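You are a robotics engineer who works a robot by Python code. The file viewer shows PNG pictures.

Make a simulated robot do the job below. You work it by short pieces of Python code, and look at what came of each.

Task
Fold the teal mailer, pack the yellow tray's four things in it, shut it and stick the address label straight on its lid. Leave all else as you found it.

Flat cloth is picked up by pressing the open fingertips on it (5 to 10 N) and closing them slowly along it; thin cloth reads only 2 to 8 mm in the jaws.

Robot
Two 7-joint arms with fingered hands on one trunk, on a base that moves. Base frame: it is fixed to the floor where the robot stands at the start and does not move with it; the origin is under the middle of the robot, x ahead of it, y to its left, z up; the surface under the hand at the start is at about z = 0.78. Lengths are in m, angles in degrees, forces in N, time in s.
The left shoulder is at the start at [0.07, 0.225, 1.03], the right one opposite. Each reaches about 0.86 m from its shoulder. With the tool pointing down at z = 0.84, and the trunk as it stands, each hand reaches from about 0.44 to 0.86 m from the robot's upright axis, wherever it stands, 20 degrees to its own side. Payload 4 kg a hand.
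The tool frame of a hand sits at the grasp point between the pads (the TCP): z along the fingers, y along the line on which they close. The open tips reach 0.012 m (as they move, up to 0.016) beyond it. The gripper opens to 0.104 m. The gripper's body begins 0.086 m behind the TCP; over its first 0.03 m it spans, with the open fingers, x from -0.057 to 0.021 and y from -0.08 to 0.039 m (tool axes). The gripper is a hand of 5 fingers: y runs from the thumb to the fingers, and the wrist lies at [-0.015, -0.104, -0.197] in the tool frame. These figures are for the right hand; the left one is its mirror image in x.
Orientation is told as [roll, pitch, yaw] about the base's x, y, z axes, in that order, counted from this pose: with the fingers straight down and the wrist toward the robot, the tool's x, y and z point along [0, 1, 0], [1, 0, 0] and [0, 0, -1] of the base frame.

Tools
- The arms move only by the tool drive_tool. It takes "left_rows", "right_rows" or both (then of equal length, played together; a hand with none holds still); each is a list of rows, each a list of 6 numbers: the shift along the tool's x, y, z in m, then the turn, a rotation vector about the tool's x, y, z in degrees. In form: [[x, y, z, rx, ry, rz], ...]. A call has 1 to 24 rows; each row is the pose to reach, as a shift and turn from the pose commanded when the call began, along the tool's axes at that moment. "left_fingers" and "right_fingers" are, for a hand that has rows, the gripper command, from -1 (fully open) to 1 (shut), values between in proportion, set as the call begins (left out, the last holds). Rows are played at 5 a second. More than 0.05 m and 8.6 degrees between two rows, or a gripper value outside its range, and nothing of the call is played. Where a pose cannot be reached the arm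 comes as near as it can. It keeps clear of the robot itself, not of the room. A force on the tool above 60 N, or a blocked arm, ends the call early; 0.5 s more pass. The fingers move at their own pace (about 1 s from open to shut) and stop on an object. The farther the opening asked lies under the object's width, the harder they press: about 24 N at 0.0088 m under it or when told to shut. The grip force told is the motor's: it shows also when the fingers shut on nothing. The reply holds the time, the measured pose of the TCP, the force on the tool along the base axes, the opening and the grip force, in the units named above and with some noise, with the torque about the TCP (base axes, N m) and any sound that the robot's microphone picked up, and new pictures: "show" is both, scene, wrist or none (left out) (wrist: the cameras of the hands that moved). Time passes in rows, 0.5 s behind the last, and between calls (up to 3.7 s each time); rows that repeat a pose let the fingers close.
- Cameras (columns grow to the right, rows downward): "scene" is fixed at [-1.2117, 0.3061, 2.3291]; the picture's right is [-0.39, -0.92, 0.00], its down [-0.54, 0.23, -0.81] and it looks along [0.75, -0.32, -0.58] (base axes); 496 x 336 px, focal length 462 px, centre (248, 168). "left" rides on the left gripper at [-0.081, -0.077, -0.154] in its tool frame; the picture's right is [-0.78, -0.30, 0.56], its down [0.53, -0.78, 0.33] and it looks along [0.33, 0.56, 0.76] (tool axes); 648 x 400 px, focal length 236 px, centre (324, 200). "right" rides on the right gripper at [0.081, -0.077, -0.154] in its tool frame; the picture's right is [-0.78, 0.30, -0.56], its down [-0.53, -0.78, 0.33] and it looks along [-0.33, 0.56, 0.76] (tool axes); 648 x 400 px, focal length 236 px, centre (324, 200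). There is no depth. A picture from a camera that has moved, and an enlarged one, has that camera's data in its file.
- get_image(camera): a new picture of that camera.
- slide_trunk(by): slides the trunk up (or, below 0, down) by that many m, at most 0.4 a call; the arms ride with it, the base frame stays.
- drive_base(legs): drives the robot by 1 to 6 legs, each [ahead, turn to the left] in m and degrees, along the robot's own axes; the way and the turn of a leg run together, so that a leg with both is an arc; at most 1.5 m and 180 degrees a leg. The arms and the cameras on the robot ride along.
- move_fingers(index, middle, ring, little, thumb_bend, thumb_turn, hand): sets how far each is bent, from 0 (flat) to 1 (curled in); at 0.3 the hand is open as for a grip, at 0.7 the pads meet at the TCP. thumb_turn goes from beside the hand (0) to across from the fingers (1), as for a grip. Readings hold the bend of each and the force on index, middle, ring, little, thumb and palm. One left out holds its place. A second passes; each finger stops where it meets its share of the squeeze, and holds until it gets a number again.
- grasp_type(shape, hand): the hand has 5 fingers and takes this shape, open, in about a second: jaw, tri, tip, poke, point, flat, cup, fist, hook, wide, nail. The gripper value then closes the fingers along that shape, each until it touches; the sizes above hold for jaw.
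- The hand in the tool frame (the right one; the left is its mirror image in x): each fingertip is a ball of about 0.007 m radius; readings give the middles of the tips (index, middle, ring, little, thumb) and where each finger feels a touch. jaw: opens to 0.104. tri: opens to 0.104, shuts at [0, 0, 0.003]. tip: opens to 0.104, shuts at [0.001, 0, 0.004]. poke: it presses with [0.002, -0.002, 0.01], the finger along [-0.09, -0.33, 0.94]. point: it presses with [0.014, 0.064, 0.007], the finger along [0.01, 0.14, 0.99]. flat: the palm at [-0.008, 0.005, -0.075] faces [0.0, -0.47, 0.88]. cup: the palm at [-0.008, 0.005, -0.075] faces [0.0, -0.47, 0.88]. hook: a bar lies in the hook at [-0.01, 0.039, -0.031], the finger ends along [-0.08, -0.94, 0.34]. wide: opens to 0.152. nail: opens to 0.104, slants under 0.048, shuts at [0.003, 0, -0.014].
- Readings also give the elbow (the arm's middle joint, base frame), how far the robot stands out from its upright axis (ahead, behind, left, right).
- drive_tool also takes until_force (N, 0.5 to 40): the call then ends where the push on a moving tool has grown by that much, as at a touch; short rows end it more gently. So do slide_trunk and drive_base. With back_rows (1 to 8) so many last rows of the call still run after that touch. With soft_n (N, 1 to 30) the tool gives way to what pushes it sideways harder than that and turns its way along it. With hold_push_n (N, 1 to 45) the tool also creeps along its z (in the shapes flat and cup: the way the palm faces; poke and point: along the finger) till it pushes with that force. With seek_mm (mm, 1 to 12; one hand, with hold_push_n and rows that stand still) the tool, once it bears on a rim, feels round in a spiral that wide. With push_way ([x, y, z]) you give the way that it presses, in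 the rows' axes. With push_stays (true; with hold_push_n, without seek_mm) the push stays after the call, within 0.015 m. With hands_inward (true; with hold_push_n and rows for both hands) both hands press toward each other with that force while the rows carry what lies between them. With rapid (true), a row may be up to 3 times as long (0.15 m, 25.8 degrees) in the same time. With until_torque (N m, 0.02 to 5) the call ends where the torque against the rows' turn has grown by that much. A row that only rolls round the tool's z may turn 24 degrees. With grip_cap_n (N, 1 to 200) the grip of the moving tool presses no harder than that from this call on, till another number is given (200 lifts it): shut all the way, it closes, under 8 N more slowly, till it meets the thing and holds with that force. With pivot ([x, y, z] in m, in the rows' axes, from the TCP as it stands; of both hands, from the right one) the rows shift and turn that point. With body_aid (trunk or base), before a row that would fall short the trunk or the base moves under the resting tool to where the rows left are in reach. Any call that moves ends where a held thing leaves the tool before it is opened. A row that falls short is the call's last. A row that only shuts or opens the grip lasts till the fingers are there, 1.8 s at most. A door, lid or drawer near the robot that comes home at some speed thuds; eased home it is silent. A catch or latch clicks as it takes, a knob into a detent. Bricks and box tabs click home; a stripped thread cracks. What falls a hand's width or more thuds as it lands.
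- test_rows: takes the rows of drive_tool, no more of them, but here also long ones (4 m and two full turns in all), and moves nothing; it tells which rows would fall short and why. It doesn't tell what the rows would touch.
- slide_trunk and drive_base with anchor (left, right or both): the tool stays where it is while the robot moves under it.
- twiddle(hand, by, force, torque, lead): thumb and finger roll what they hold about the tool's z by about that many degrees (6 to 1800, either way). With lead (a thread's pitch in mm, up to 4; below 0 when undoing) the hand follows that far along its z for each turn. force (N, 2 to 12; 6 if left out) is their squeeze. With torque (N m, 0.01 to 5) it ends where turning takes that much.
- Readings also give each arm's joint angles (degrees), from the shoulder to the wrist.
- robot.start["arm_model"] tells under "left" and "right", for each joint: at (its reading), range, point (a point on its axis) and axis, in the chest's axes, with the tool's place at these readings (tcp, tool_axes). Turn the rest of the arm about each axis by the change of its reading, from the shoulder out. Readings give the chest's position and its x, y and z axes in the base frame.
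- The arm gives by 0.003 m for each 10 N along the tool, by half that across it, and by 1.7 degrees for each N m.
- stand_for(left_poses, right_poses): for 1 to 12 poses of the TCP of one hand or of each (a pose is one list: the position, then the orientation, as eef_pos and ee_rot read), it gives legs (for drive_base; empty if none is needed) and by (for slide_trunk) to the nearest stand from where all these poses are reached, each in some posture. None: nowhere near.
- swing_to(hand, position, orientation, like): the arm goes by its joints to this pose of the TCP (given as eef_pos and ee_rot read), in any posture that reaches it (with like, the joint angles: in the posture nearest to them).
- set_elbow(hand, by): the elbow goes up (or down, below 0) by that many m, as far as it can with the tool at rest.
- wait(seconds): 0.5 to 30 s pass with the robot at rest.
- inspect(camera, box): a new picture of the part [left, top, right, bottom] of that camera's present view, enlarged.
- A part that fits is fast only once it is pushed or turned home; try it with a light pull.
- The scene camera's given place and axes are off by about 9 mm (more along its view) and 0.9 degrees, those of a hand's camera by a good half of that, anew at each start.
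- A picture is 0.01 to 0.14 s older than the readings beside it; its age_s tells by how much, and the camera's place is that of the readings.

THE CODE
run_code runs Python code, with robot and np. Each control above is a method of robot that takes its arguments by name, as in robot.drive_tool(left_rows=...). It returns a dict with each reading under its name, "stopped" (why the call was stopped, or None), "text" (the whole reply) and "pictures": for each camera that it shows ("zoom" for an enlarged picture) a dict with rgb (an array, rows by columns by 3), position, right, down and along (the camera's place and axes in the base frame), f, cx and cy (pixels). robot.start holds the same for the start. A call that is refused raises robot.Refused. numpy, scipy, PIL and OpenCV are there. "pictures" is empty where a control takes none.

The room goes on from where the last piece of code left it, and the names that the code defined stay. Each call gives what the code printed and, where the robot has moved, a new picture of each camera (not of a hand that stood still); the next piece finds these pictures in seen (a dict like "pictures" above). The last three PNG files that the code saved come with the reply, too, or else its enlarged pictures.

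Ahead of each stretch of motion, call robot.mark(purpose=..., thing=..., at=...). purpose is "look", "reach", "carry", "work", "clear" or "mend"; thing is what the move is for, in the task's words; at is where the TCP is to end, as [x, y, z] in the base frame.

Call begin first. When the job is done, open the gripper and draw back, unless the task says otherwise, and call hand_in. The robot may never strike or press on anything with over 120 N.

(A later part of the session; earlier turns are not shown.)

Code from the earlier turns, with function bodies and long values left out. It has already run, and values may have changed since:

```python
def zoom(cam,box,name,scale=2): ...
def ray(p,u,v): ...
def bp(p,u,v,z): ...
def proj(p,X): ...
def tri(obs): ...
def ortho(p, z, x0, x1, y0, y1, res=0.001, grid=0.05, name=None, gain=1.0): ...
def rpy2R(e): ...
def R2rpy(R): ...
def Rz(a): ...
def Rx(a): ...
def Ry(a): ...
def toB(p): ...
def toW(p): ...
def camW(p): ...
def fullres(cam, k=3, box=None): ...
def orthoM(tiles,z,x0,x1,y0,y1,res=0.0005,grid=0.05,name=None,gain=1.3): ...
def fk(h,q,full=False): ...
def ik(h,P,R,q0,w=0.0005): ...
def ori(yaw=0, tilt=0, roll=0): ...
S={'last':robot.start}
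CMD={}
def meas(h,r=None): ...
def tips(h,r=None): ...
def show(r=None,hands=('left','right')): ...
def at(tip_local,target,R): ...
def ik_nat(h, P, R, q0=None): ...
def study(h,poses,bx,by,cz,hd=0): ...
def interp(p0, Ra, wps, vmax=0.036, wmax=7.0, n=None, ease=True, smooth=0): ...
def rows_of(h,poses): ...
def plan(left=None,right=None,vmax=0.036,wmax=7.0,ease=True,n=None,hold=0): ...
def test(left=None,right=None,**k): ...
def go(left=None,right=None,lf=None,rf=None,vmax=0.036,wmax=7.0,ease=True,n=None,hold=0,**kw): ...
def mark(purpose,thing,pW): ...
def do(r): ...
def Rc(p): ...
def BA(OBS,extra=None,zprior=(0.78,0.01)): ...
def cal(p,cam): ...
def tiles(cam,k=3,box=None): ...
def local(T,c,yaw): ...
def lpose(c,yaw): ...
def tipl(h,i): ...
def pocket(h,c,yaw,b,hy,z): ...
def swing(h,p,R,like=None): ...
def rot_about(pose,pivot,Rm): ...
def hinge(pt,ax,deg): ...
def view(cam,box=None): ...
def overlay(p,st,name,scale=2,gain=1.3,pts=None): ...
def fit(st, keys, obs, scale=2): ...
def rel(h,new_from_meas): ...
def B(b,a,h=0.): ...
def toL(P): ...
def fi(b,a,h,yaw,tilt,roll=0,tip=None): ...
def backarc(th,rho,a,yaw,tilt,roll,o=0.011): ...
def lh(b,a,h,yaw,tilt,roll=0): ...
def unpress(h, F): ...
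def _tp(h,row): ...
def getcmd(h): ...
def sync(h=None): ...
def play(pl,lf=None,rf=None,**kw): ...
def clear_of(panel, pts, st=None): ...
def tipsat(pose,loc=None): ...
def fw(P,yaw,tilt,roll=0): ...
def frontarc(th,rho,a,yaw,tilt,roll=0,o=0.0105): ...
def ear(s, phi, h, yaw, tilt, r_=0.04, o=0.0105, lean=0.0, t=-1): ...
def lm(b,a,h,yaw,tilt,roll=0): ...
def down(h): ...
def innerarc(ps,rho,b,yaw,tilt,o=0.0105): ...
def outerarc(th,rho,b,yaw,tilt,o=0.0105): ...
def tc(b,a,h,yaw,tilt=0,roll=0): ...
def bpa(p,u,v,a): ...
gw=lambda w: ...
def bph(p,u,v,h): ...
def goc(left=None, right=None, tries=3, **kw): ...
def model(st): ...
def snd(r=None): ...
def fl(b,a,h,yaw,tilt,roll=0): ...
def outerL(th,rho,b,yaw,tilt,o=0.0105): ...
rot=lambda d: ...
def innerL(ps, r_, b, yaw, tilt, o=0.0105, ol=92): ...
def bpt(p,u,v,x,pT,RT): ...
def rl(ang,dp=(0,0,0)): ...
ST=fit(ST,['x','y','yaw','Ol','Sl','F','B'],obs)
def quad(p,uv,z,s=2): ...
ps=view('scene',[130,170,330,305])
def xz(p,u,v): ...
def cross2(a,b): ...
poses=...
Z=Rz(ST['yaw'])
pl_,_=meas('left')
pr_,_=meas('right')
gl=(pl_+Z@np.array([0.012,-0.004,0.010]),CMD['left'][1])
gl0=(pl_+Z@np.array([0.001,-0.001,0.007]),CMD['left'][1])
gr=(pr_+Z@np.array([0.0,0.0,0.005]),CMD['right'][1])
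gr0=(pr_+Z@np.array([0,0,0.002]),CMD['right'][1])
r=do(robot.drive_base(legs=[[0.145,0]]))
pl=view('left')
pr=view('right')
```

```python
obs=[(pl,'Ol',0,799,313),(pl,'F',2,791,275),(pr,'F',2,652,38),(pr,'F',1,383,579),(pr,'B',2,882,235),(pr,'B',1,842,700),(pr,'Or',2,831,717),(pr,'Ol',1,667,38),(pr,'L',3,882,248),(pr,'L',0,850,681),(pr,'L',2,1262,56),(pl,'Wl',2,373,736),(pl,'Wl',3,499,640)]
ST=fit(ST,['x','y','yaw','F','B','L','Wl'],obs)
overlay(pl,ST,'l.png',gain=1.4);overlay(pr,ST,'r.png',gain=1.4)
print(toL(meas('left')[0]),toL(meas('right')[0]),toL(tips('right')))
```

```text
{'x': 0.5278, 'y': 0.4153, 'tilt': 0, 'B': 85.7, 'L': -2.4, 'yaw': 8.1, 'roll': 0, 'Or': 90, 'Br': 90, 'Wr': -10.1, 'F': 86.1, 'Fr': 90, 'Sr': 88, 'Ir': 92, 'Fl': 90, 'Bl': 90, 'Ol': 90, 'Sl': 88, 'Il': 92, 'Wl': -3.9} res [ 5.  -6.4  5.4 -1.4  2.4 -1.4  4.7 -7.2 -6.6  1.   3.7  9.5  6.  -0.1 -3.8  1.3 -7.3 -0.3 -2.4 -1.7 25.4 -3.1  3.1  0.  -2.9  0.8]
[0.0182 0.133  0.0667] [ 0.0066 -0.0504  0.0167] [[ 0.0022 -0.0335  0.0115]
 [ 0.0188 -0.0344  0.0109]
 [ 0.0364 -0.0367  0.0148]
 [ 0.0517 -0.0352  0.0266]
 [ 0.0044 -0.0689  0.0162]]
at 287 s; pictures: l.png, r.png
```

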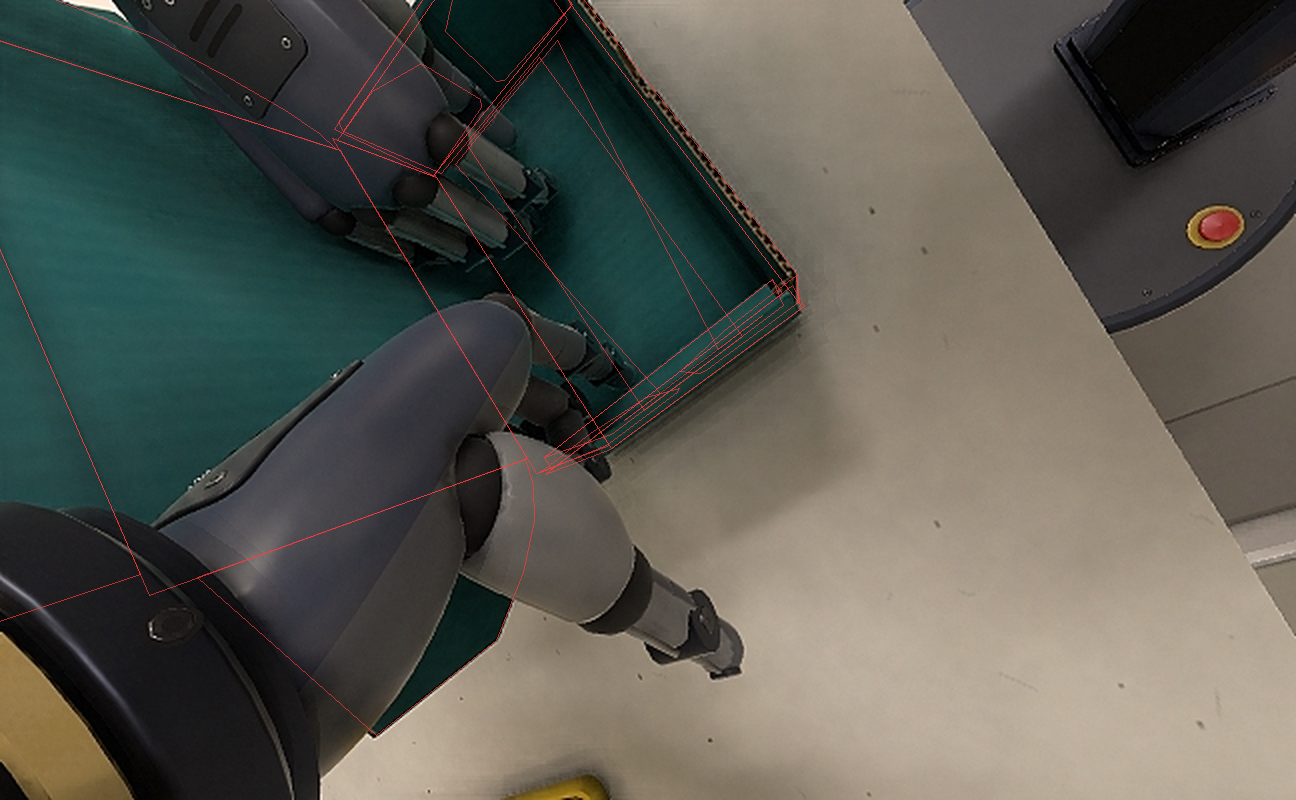

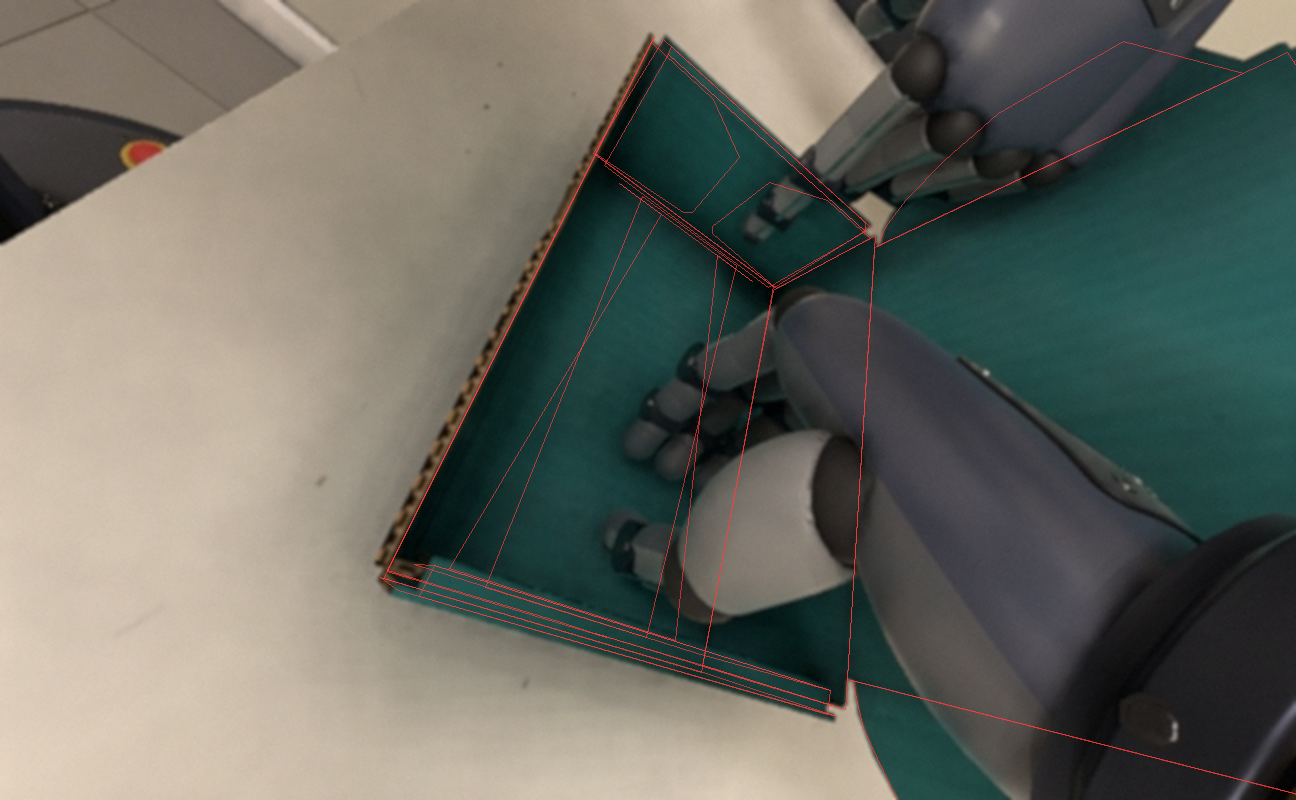

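```python
TIPL=np.array([0,0.0585,0.002])
ft=lambda b,a,h,yaw,tilt,roll=0: fi(b,a,h,yaw,tilt,roll,tip=TIPL)
print(toL(tips('left'))[0])
pathL=[ft(0.012,0.087,0.07,-91,-22),ft(0.008,0.12,0.098,-90,-5),ft(0.02,0.163,0.108,-90,12),ft(0.07,0.168,0.112,-90,20),ft(0.094,0.150,0.112,-90,20),ft(0.092,0.132,0.112,-90,20)]
test(left=pathL)
study('left',[('end',)+pathL[-1],('out',)+pathL[3]],0.1028,0.3966,1.2)
```

```text
[0.0168 0.0832 0.0386]
10 rows: every row is in reach
left fingertips at the last pose, as now bent (base frame): [[0.693, -0.441, 0.894], [0.764, -0.421, 0.92], [0.776, -0.433, 0.926], [0.783, -0.442, 0.931], [0.793, -0.399, 0.854]]
end      [ 26.  49. -28.  92. 106. -71. -70.] err 0.000 0.0 elbow [0.29 0.87 1.01] wrist [0.58 0.78 1.03]
out      [ 19.  54. -21.  95. 109. -72. -73.] err 0.000 0.0 elbow [0.25 0.88 1.02] wrist [0.56 0.81 1.03]
at 287 s; pictures: scene
```

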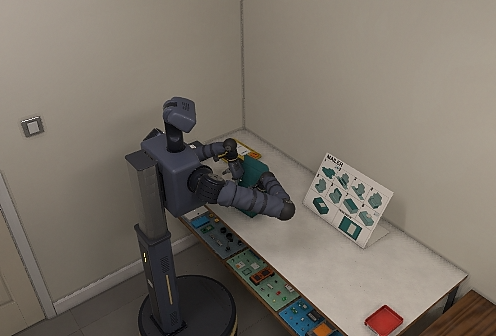

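```python
hold=tc(0.0,-0.050,0.0125,88,-2)
mark('work','teal mailer: hold it down',hold[0])
r=go(right=[hold],n=2)
r=go(right=[hold],n=1,hold=5,hold_push_n=22,push_way=down('right'),push_stays=True);sync('right')
mark('reach','teal mailer: the lid\'s left wing',pathL[-1][0])
r=goc(left=pathL,n=12);show(r)
pl=view('left');pr=view('right');overlay(pl,ST,'l.png',gain=1.4);overlay(pr,ST,'r.png',gain=1.4)
```

```text
t 293.5 stopped: None | base [0.1025 0.3967] -0.2 chest z 1.2008
left p [0.5925 0.6144 0.8763] rpy [  0.4 -20.1 -82.2] F [-0.2  0.7 -0.2] M [ 0.03  0.02 -0.01] w 0.0965 gf 0.1 ff [0.0, 0.1, 0.0, 0.0, 0.1, 0.0]
    q [19.9, 35.3, -7.8, 91.2, -88.3, 86.4, 111.9] elbow [0.2825 0.8079 0.9534]
right p [0.5345 0.3674 0.7957] rpy [-0.2  0.9 95.9] F [-0.8 -1.5 22.6] M [ 0.37  0.28 -0.01] w 0.0206 gf 0.1 ff [20.8, 1.3, 0.0, 0.0, 0.0, 0.1]
    q [59.1, 34.0, -86.2, 97.4, 86.0, -50.5, -41.4] elbow [0.4141 0.0022 1.0558]
  >> right_touch: [[0.0102, 0.0194, 0.012], [-0.0075, 0.0155, 0.0116], -, -, -]
  >> left joints allow a turn about the tool's z of: [300.0, -80.0]
at 294 s; pictures: scene, right, left, l.png, r.png
```

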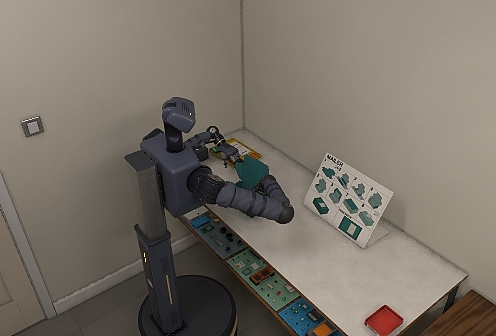

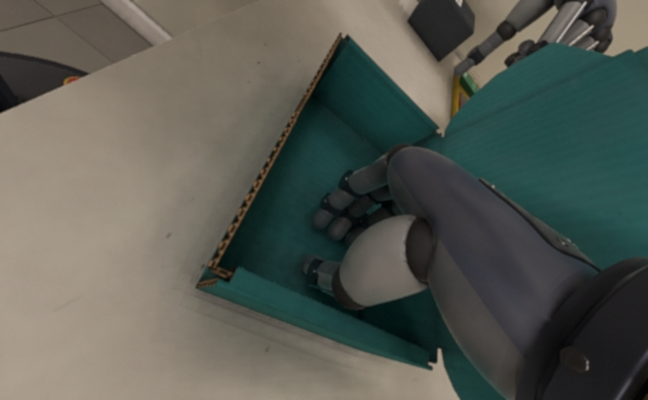

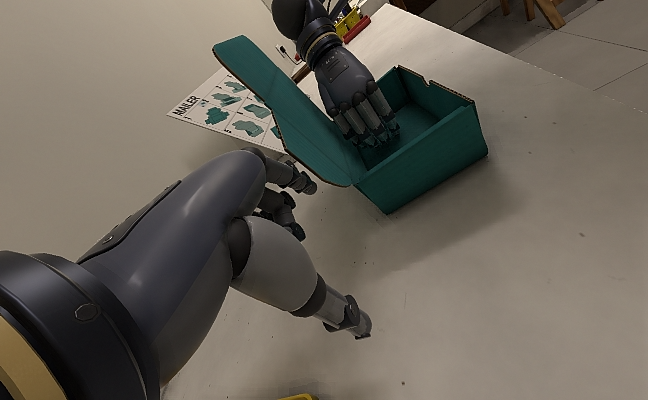

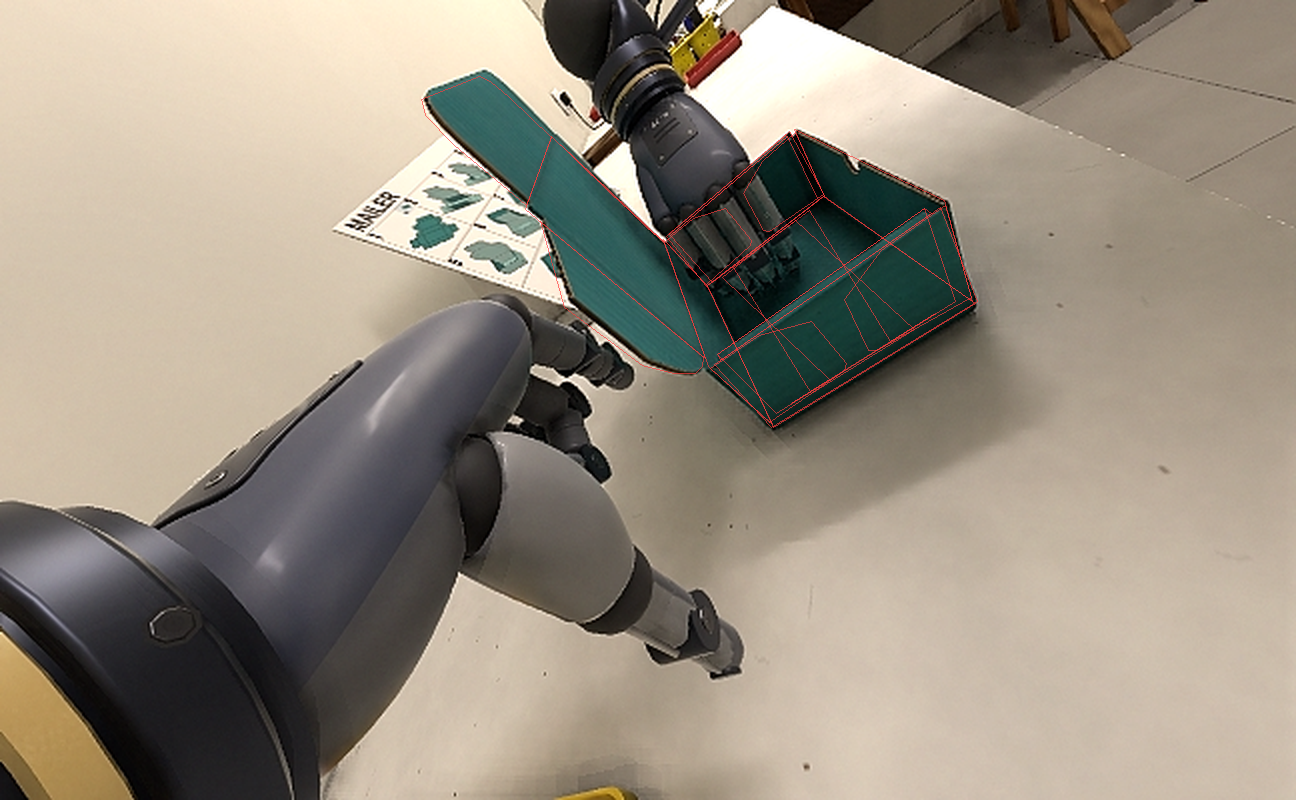

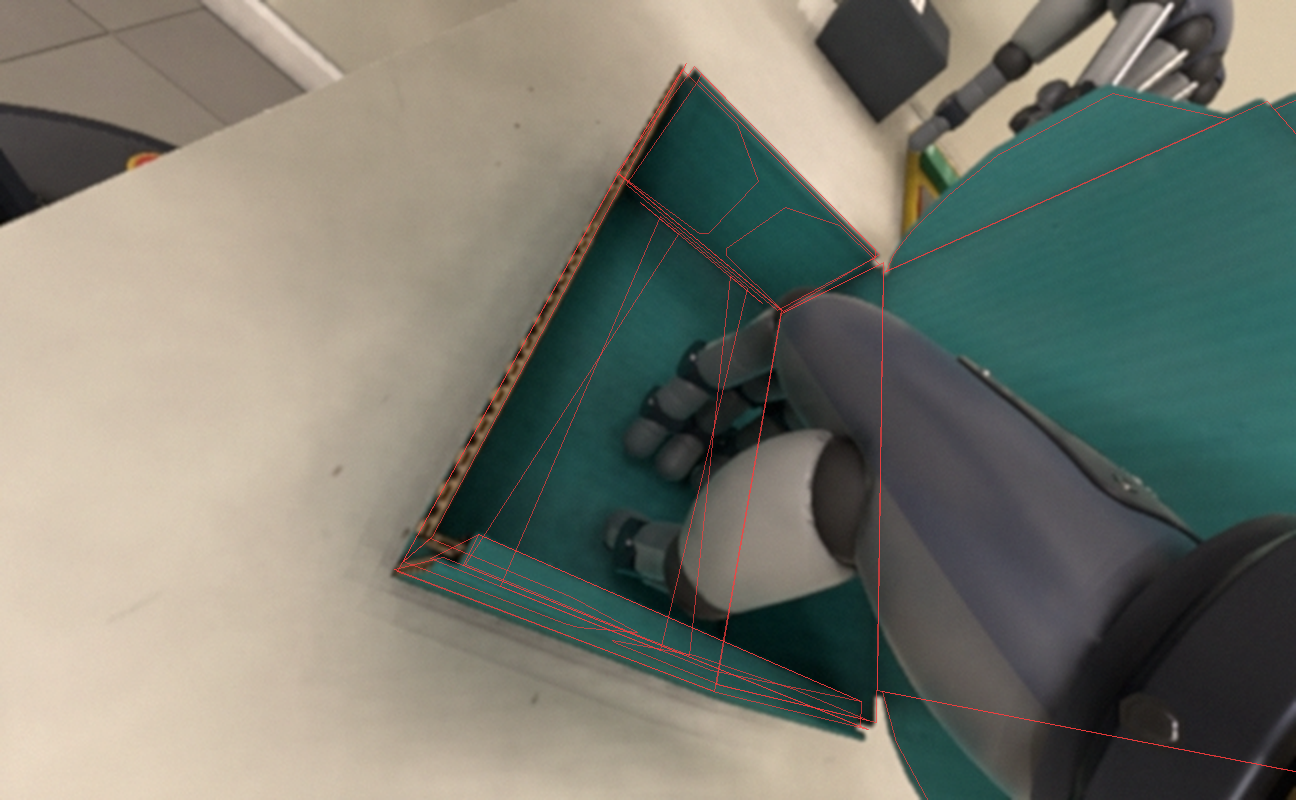

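```python
def warc(th,bh,d=0.038,r=0.0088):
    t=np.radians(th);return bh-d*np.sin(t)+r*np.cos(t),0.0925+d*np.cos(t)+r*np.sin(t)
arc=[ft(*warc(th,bh),0.112,-90,20) for th,bh in [(0,0.071),(20,0.063),(40,0.061),(60,0.063),(80,0.066),(102,0.069)]]
mark('work','teal mailer: fold the lid\'s left wing',arc[-1][0])
r=goc(left=arc,n=12);show(r)
ST.update(Wl=100,L=0)
pl=view('left',[160,0,520,222]);pr=view('right');overlay(pl,ST,'l.png',gain=1.4);overlay(pr,ST,'r.png',gain=1.4)
```

```text
t 296.4 stopped: None | base [0.1025 0.3967] -0.2 chest z 1.2004
left p [0.5359 0.5678 0.8767] rpy [  0.3 -20.1 -82.2] F [-0.   1.9 -0.3] M [-0.01 -0.02 -0.01] w 0.09 gf 0.0 ff [2.0, 0.0, 0.1, 0.0, 0.0, 0.1]
    q [9.9, 34.7, -7.1, 107.1, -91.5, 81.7, 119.8] elbow [0.2433 0.8038 0.9363]
right p [0.534  0.3696 0.7949] rpy [-0.1  0.9 95.9] F [ 0.4  0.1 20.4] M [ 0.38  0.25 -0.03] w 0.0203 gf 0.2 ff [20.9, 0.5, 0.1, 0.0, 0.1, 0.1]
    q [59.2, 33.9, -86.2, 97.4, 86.1, -50.5, -41.3] elbow [ 0.4192 -0.0001  1.0537]
  >> left_touch: [[-0.0053, 0.0549, 0.0119], -, -, -, -]
  >> right_touch: [[0.0098, 0.0183, 0.0121], [-0.0075, 0.0152, 0.0119], -, -, -]
  >> left joints allow a turn about the tool's z of: [320.0, -70.0]
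at 298 s; pictures: scene, left, l.png, r.png
```

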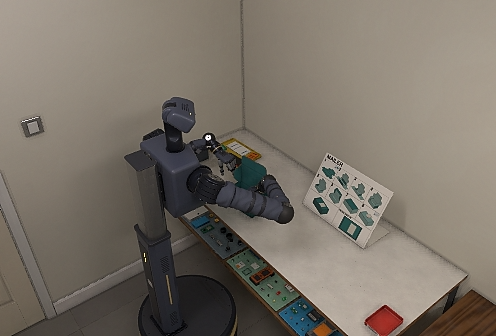

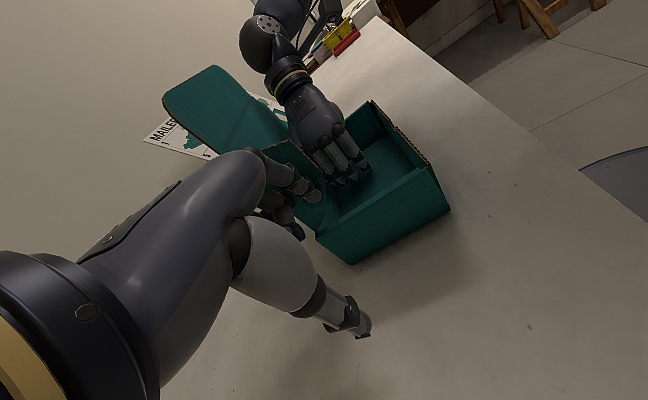

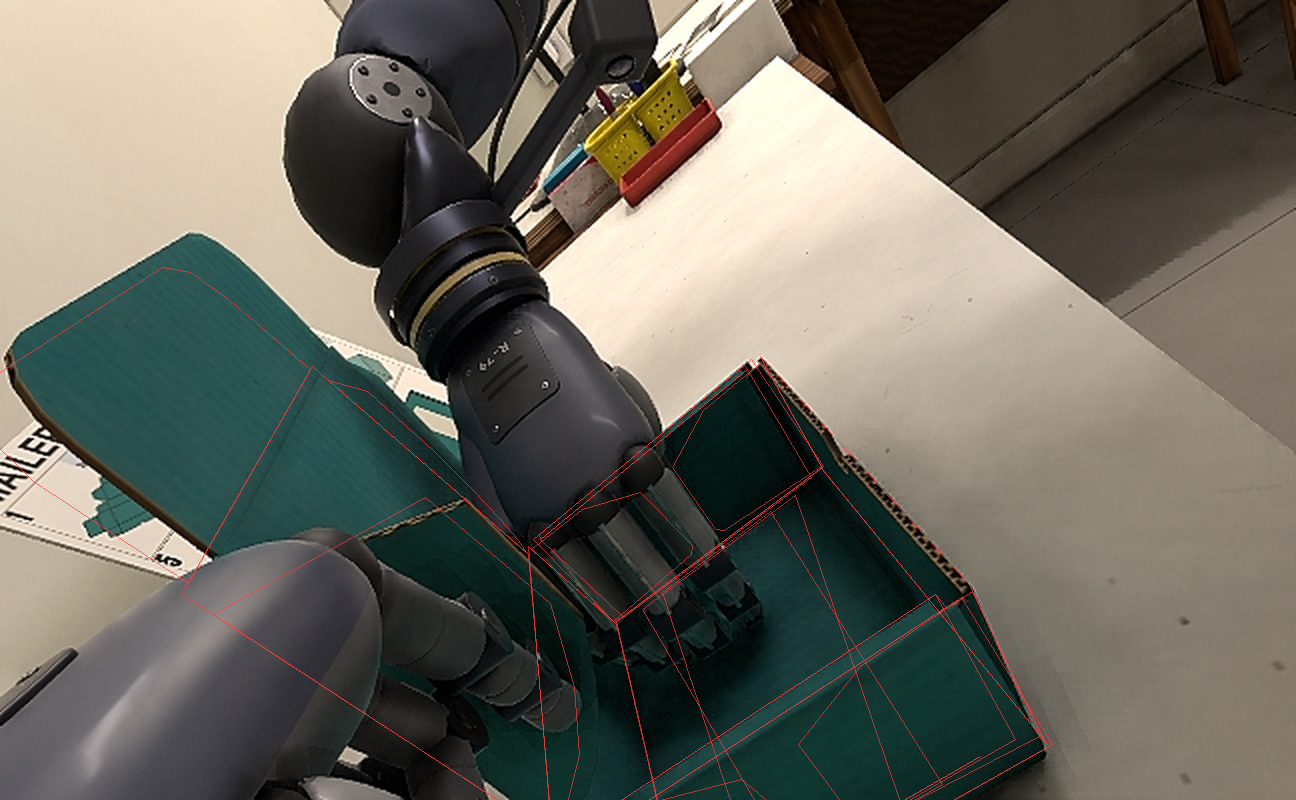

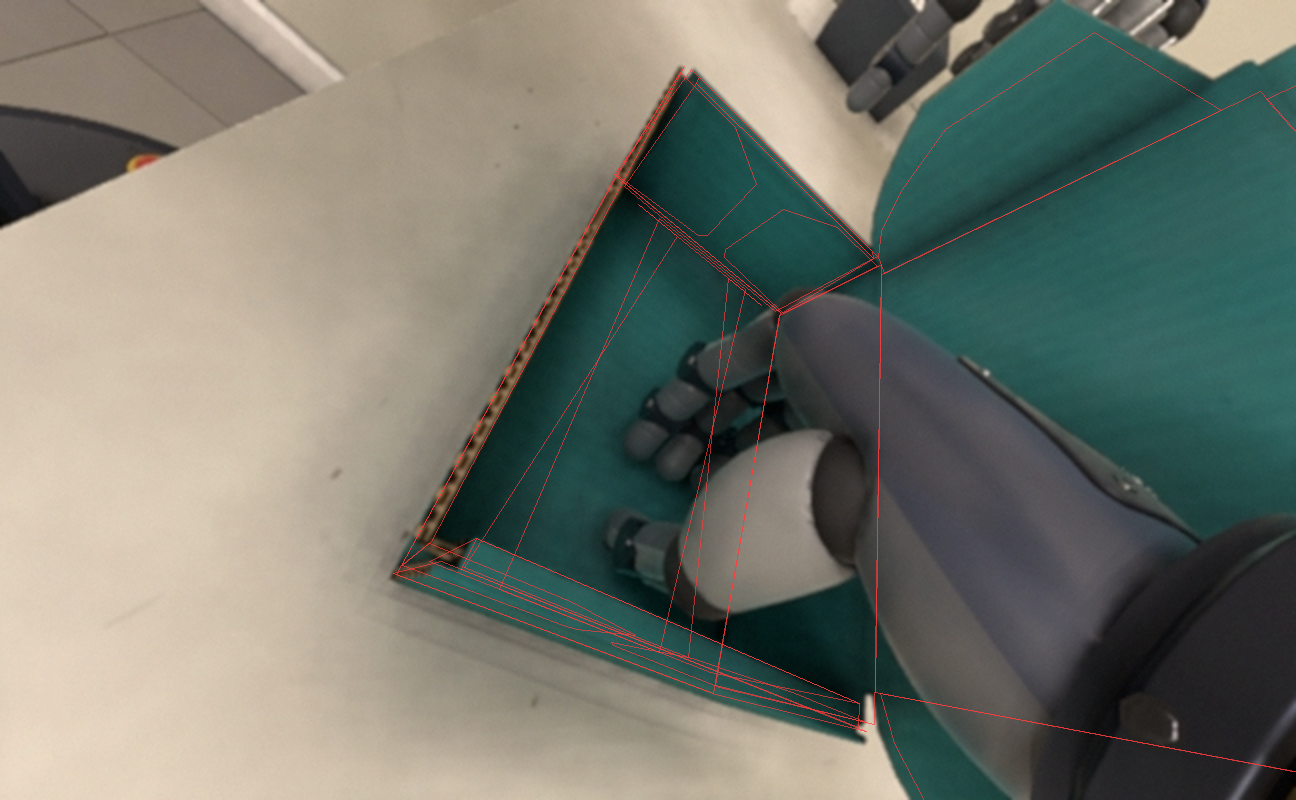

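```python
p1=ft(0.012,0.135,0.135,-85,22);p2=tc(-0.035,0.10,0.205,-55,30);p3=tc(-0.035,0.065,0.232,-40,33)
test(left=[p1,p2,p3])
mark('reach','teal mailer: the tuck flap',p3[0])
r=goc(left=[p1,p2,p3],n=10)
r=do(robot.grasp_type(shape='flat',hand='left'));show(r,['left']);print(r['left_fingertips'],r['left_bend'])
print(toL(tips('left')))
ST.update(Wl=45,L=5)
pl=view('left');pr=view('right');overlay(pl,ST,'l.png',gain=1.4);overlay(pr,ST,'r.png',gain=1.4)
```

```text
10 rows: left hand would fall short: row 7, 8, 9, 10 (row 7: joint 4 at its end (1 is at the shoulder); short by 0.017 m and 4.0 degrees; the last pose is in reach with the trunk moved by 0.1 m; with body_aid the robot looks for a place from which the rows are in reach)
left fingertips at the last pose, as now bent (base frame): [[0.567, -0.39, 1.036], [0.598, -0.326, 1.052], [0.616, -0.323, 1.057], [0.627, -0.322, 1.061], [0.595, -0.304, 0.981]]
!! left off by [-0.0004  0.047  -0.0409] 19.3
t 303.7 stopped: None | base [0.1025 0.3967] -0.2 chest z 1.201
left p [0.4838 0.5218 0.9734] rpy [  0.2 -29.  -51.1] F [ 0.   0.5 -0.2] M [0.01 0.02 0.03] w 0.0 gf 0.0 ff [0.0, 0.0, 0.1, 0.1, 0.0, 0.0]
    q [-8.5, 28.4, 3.8, 143.6, -118.0, 67.1, 159.9] elbow [0.1517 0.7789 0.9106]
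  >> right_touch: [[0.0104, 0.0184, 0.0119], -, -, -, -]
[[-0.0108, 0.0925, -0.0209], [0.0116, 0.1041, -0.0169], [0.0324, 0.0905, -0.017], [0.0561, 0.0682, -0.029], [-0.0471, 0.0508, -0.0441]] [0.02, 0.02, 0.06, 0.13, 0.33, 0.2]
[[-0.0017  0.0453  0.254 ]
 [ 0.0237  0.0464  0.2562]
 [ 0.0355  0.0673  0.2497]
 [ 0.0428  0.1012  0.2495]
 [-0.0573  0.0676  0.254 ]]
at 304 s; pictures: scene, left, l.png, r.png
```

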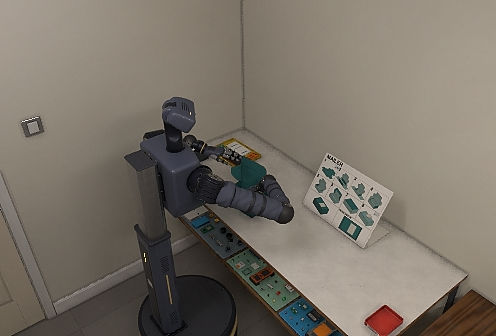

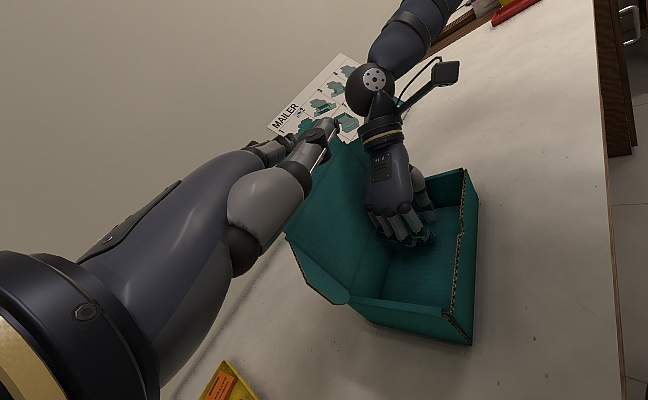

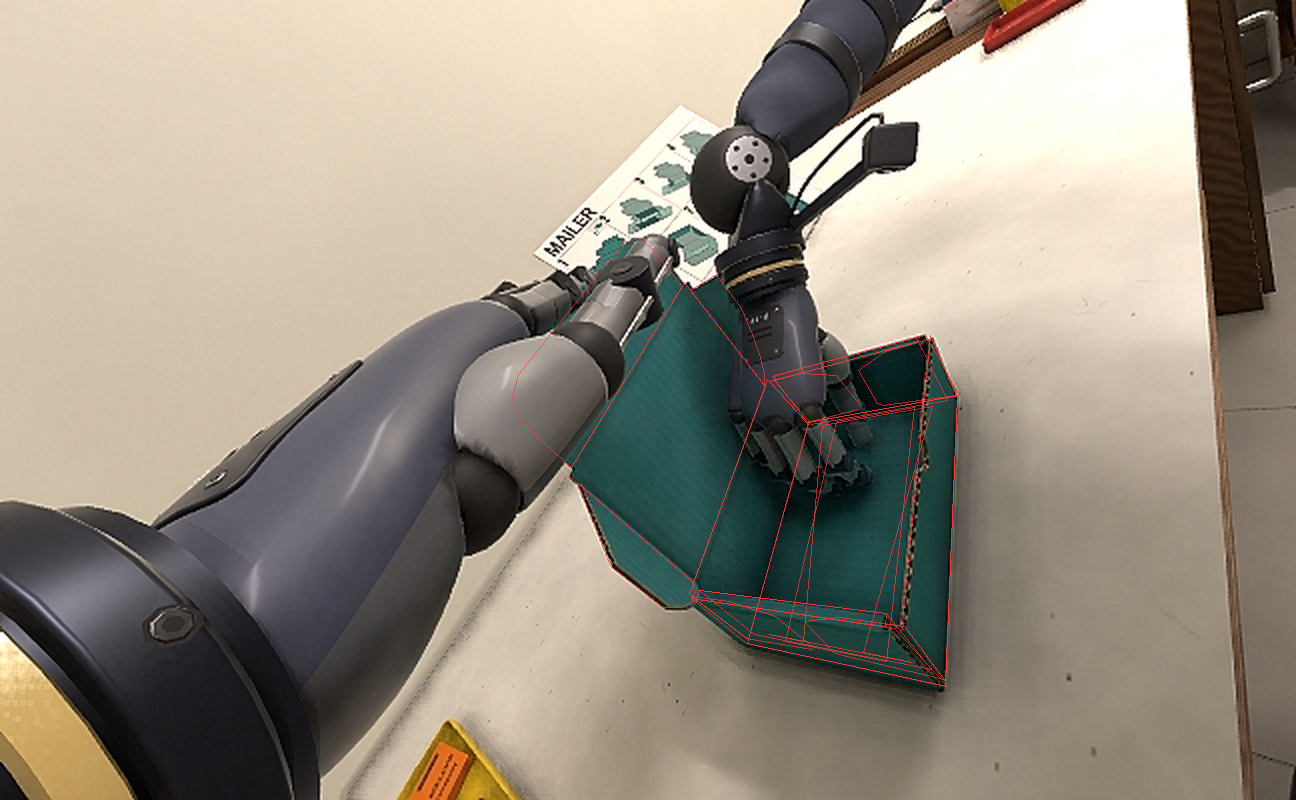

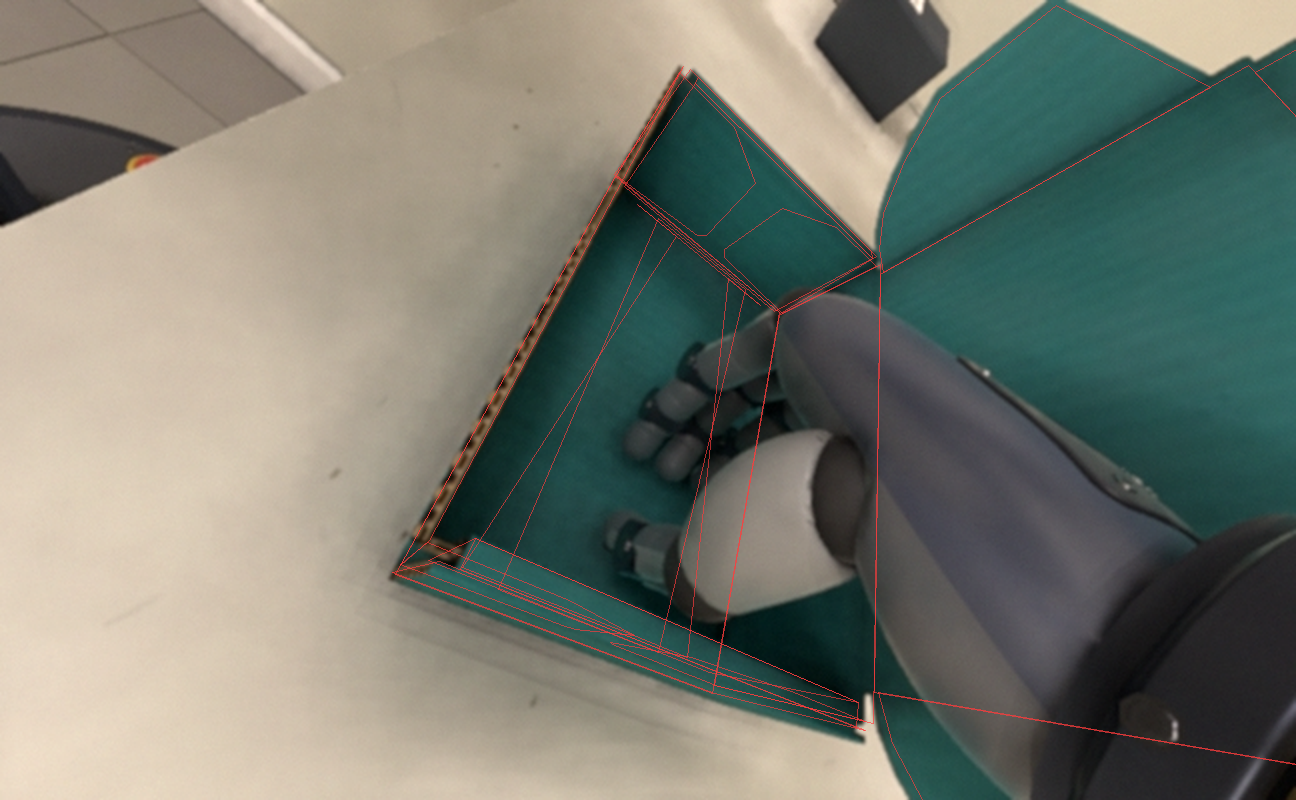

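```python
sync('left')
KF=np.array([0.011,0.0637,-0.042])
def fp(b,a,h,psi,yaw=-42):
    R=Rz(ST['yaw'])@Ry(-psi)@ori(yaw,42);return B(b,a,h)-R@KF,R
pm,Rm_=meas('left');print(toL(pm+Rm_@KF))
pre=fp(0.068,0.005,0.253,3)
tk=[fp(0.068,0.005,0.2375,3),fp(0.050,0.005,0.232,3),fp(0.038,0.005,0.218,4),fp(0.019,0.005,0.214,6),fp(0.0106,0.005,0.203,10),fp(0.0057,0.005,0.190,16),fp(0.0046,0.005,0.176,22),fp(0.005,0.005,0.170,25)]
tf=np.array(S['last']['left_fingertips'])
for P in [pre,tk[-1]]: print(toL(tf@P[1].T+P[0]),toL(P[0]+P[1]@np.array([0.015,-0.104,-0.197])))
test(left=[fp(0.03,0.05,0.262,0,-50),pre]+tk,n=24)
```

```text
[-0.0012  0.0868  0.2585]
[[ 0.0796 -0.035   0.2572]
 [ 0.1027 -0.0259  0.2632]
 [ 0.1095 -0.0036  0.2545]
 [ 0.1074  0.0305  0.2484]
 [ 0.0214 -0.0308  0.2435]] [-0.0989  0.1608  0.2472]
[[ 0.0142 -0.035   0.1782]
 [ 0.0334 -0.0259  0.1925]
 [ 0.0429 -0.0036  0.187 ]
 [ 0.0433  0.0305  0.1805]
 [-0.0346 -0.0308  0.1437]] [-0.1476  0.1608  0.1021]
24 rows: every row is in reach
left fingertips at the last pose, as now bent (base frame): [[0.507, -0.433, 0.961], [0.523, -0.447, 0.975], [0.547, -0.448, 0.971], [0.579, -0.435, 0.963], [0.491, -0.387, 0.927]]
at 304 s; pictures: scene
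```

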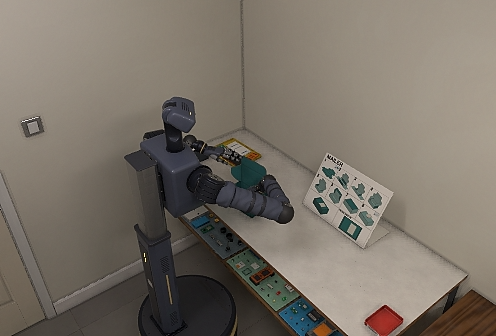

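```python
A0=0.010
pre=fp(0.070,A0,0.256,3)
mark('reach','teal mailer: the tuck flap',pre[0])
r=goc(left=[fp(0.03,0.055,0.264,0,-50),fp(0.066,A0+0.005,0.263,3),pre],n=7)
r=goc(left=[fp(0.070,A0,0.234,3)],n=4,until_force=3,ease=False);sync('left');show(r)
pm,Rm_=meas('left');print(toL(pm+Rm_@KF),toL(CMD['left'][0]+CMD['left'][1]@KF))
pl=view('left');ps=view('scene',[200,140,290,201]);overlay(pl,ST,'l.png',gain=1.4);overlay(ps,ST,'s.png',gain=1.4)
```

```text
t 307.1 stopped: stopped in row 4 (left hand): the force on the tool changed by as much as was asked; the commanded pose now lies on the row's line, as far along as the tool got | base [0.1025 0.3967] -0.2 chest z 1.2017
left p [0.5756 0.4383 0.9506] rpy [  3.1 -44.1 -35.9] F [-0.7 -0.   3. ] M [ 0.12 -0.02  0.02] w 0.0 gf 0.2 ff [0.0, 0.0, 0.0, 2.6, 0.0, 0.0]
    q [-9.2, 0.0, -11.6, 131.0, -150.0, 46.3, 150.6] elbow [0.141  0.6152 0.872 ]
right p [0.5343 0.3697 0.7948] rpy [-0.2  0.9 95.9] F [-0.   0.2 21.6] M [0.32 0.25 0.04] w 0.02 gf 0.0 ff [20.4, 0.6, 0.1, 0.1, 0.2, 0.1]
    q [59.1, 33.9, -86.2, 97.3, 86.0, -50.5, -41.3] elbow [0.4161 0.0024 1.0567]
  >> left_touch: [-, -, -, [0.0491, 0.0281, -0.067], -]
  >> right_touch: [[0.0105, 0.0179, 0.0126], [-0.0066, 0.0155, 0.0119], -, -, -]
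  >> left joints allow a turn about the tool's z of: [300.0, -10.0]
  >> stopped in row 4 (left hand): the force on the tool changed by as much as was asked; the commanded pose now lies on the row's line, as far along as the tool got
[0.0682 0.0111 0.243 ] [0.07   0.0099 0.242 ]
at 307 s; pictures: scene, left, l.png, s.png
```

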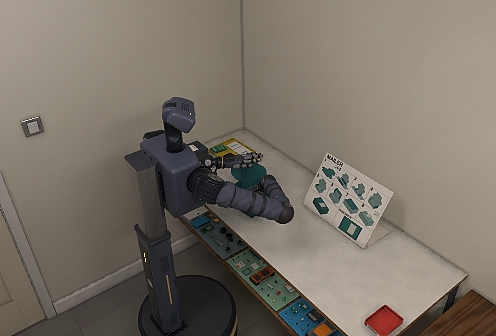

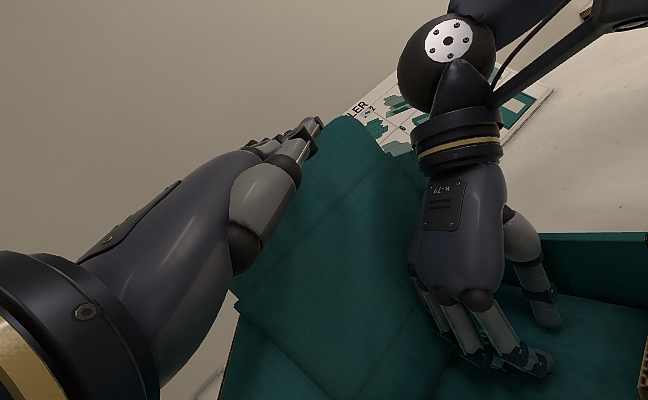

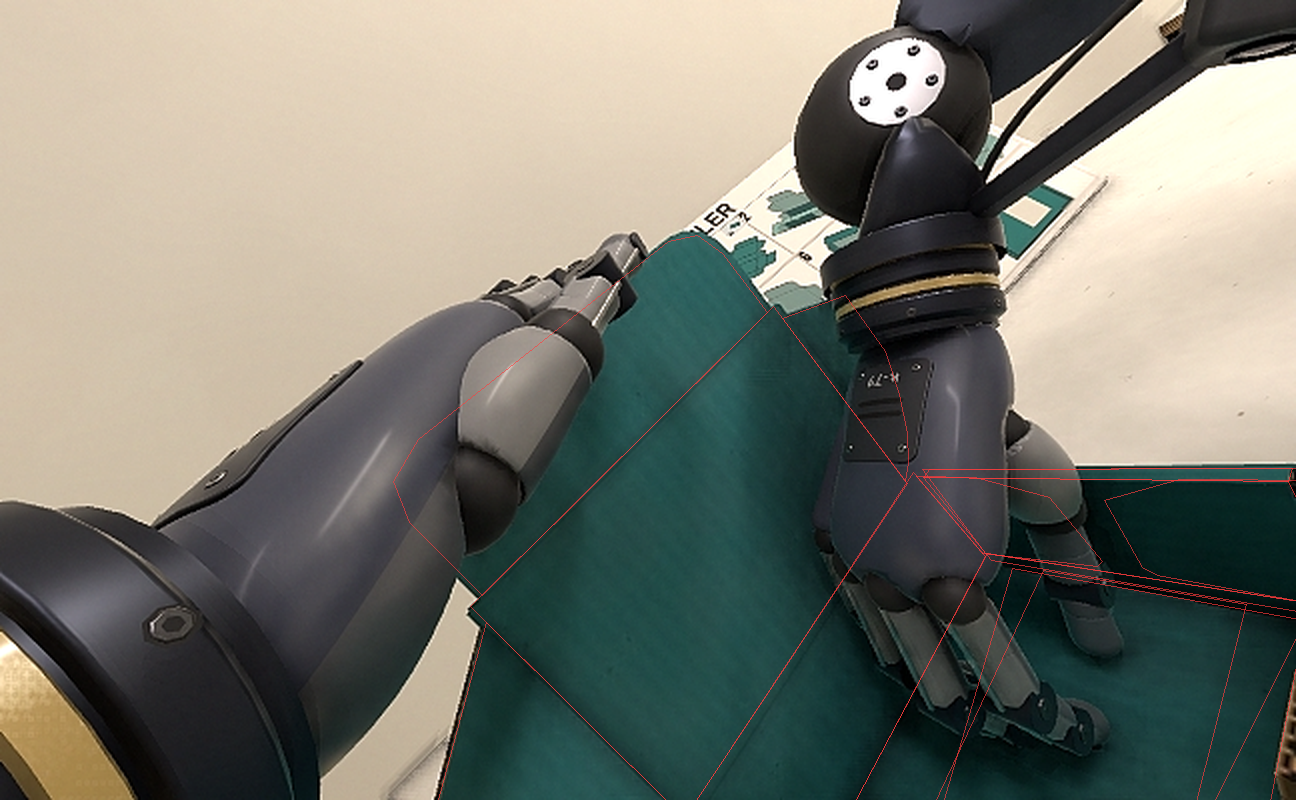

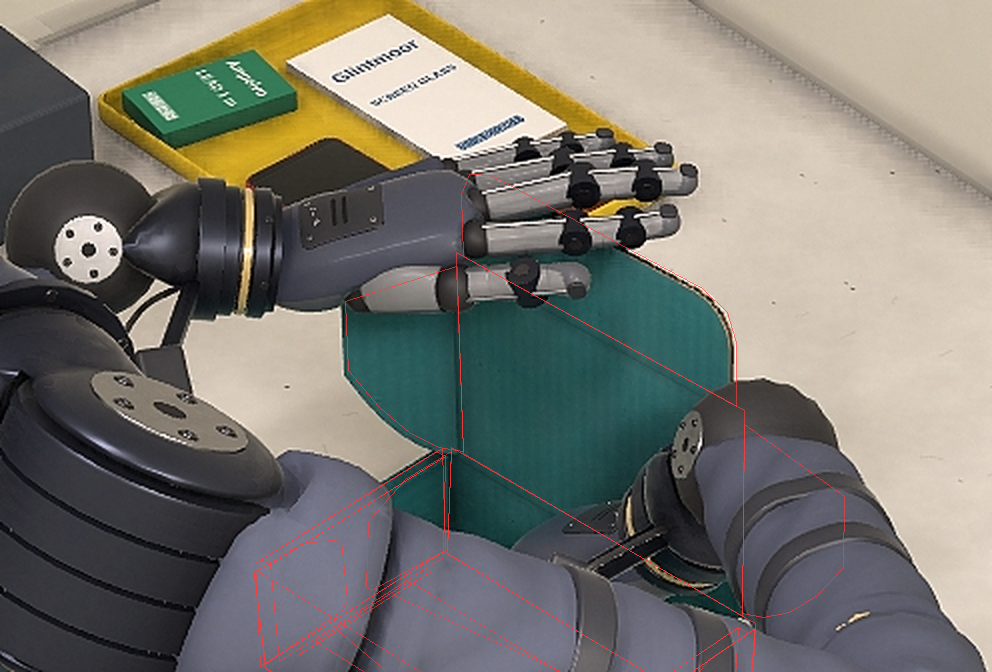

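```python
def fp(b,a,h,psi,yaw=-42,rho=0):
    R=Rz(ST['yaw'])@Ry(-psi)@Rx(rho)@ori(yaw,42);return B(b,a,h)-R@KF,R
tk1=[fp(0.067,A0,0.2385,3,rho=2),fp(0.052,A0,0.234,3,rho=4),fp(0.042,A0,0.222,3,rho=4),fp(0.034,A0,0.214,4,rho=4)]
tk2=[fp(0.019,A0,0.211,6,rho=4),fp(0.0106,A0,0.202,10,rho=4),fp(0.0057,A0,0.190,16,rho=4),fp(0.0046,A0,0.176,22,rho=4),fp(0.005,A0,0.170,25,rho=4)]
def ok(left=None,right=None,**k):
    pl_=plan(left,right,**k)
    r=robot.test_rows(**{h+'_rows':rows_of(h,v[:24]) for h,v in pl_.items()})
    t=r['text'].split('\n')[0];print(t);return 'every row is in reach' in t
if ok(left=tk1+tk2,n=20):
    mark('work','teal mailer: fold the tuck flap',tk2[-1][0])
    r=goc(left=tk1,n=8,until_force=34);sync('left');show(r)
    pm,Rm_=meas('left');print(toL(pm+Rm_@KF),toL(CMD['left'][0]+CMD['left'][1]@KF))
    ST.update(T=45)
    pl=view('left');ps=view('scene',[200,140,290,201]);overlay(pl,ST,'l.png',gain=1.4);overlay(ps,ST,'s.png',gain=1.4)
```

```text
every row is in reach
!! left off by [0.0003 0.0016 0.0042] 0.8
t 309.7 stopped: None | base [0.1025 0.3967] -0.2 chest z 1.2013
left p [0.5426 0.439  0.926 ] rpy [  8.5 -42.2 -39.1] F [-1.5  2.1  5.6] M [ 0.14 -0.16  0.07] w 0.0 gf 0.1 ff [0.7, 0.1, 0.0, 5.8, 0.0, 0.0]
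    q [-17.3, 1.1, -14.0, 133.8, -153.5, 41.9, 146.7] elbow [0.0951 0.6199 0.88  ]
right p [0.5341 0.3698 0.7948] rpy [-0.2  0.9 95.8] F [ 1.3 -0.5 22.8] M [ 0.33  0.23 -0.05] w 0.02 gf 0.0 ff [21.2, 0.2, 0.0, 0.1, 0.5, 0.1]
    q [59.1, 34.0, -86.2, 97.4, 86.0, -50.4, -41.2] elbow [0.4105 0.0021 1.0549]
  >> left_touch: [[-0.012, 0.0745, -0.0362], -, -, [0.0489, 0.0303, -0.0674], -]
  >> right_touch: [[0.0093, 0.0164, 0.0123], -, -, -, [0.0044, -0.0223, 0.0124]]
  >> left joints allow a turn about the tool's z of: [300.0, -10.0]
[0.0338 0.0112 0.2183] [0.034  0.0099 0.2141]
at 310 s; pictures: scene, left, l.png, s.png
```

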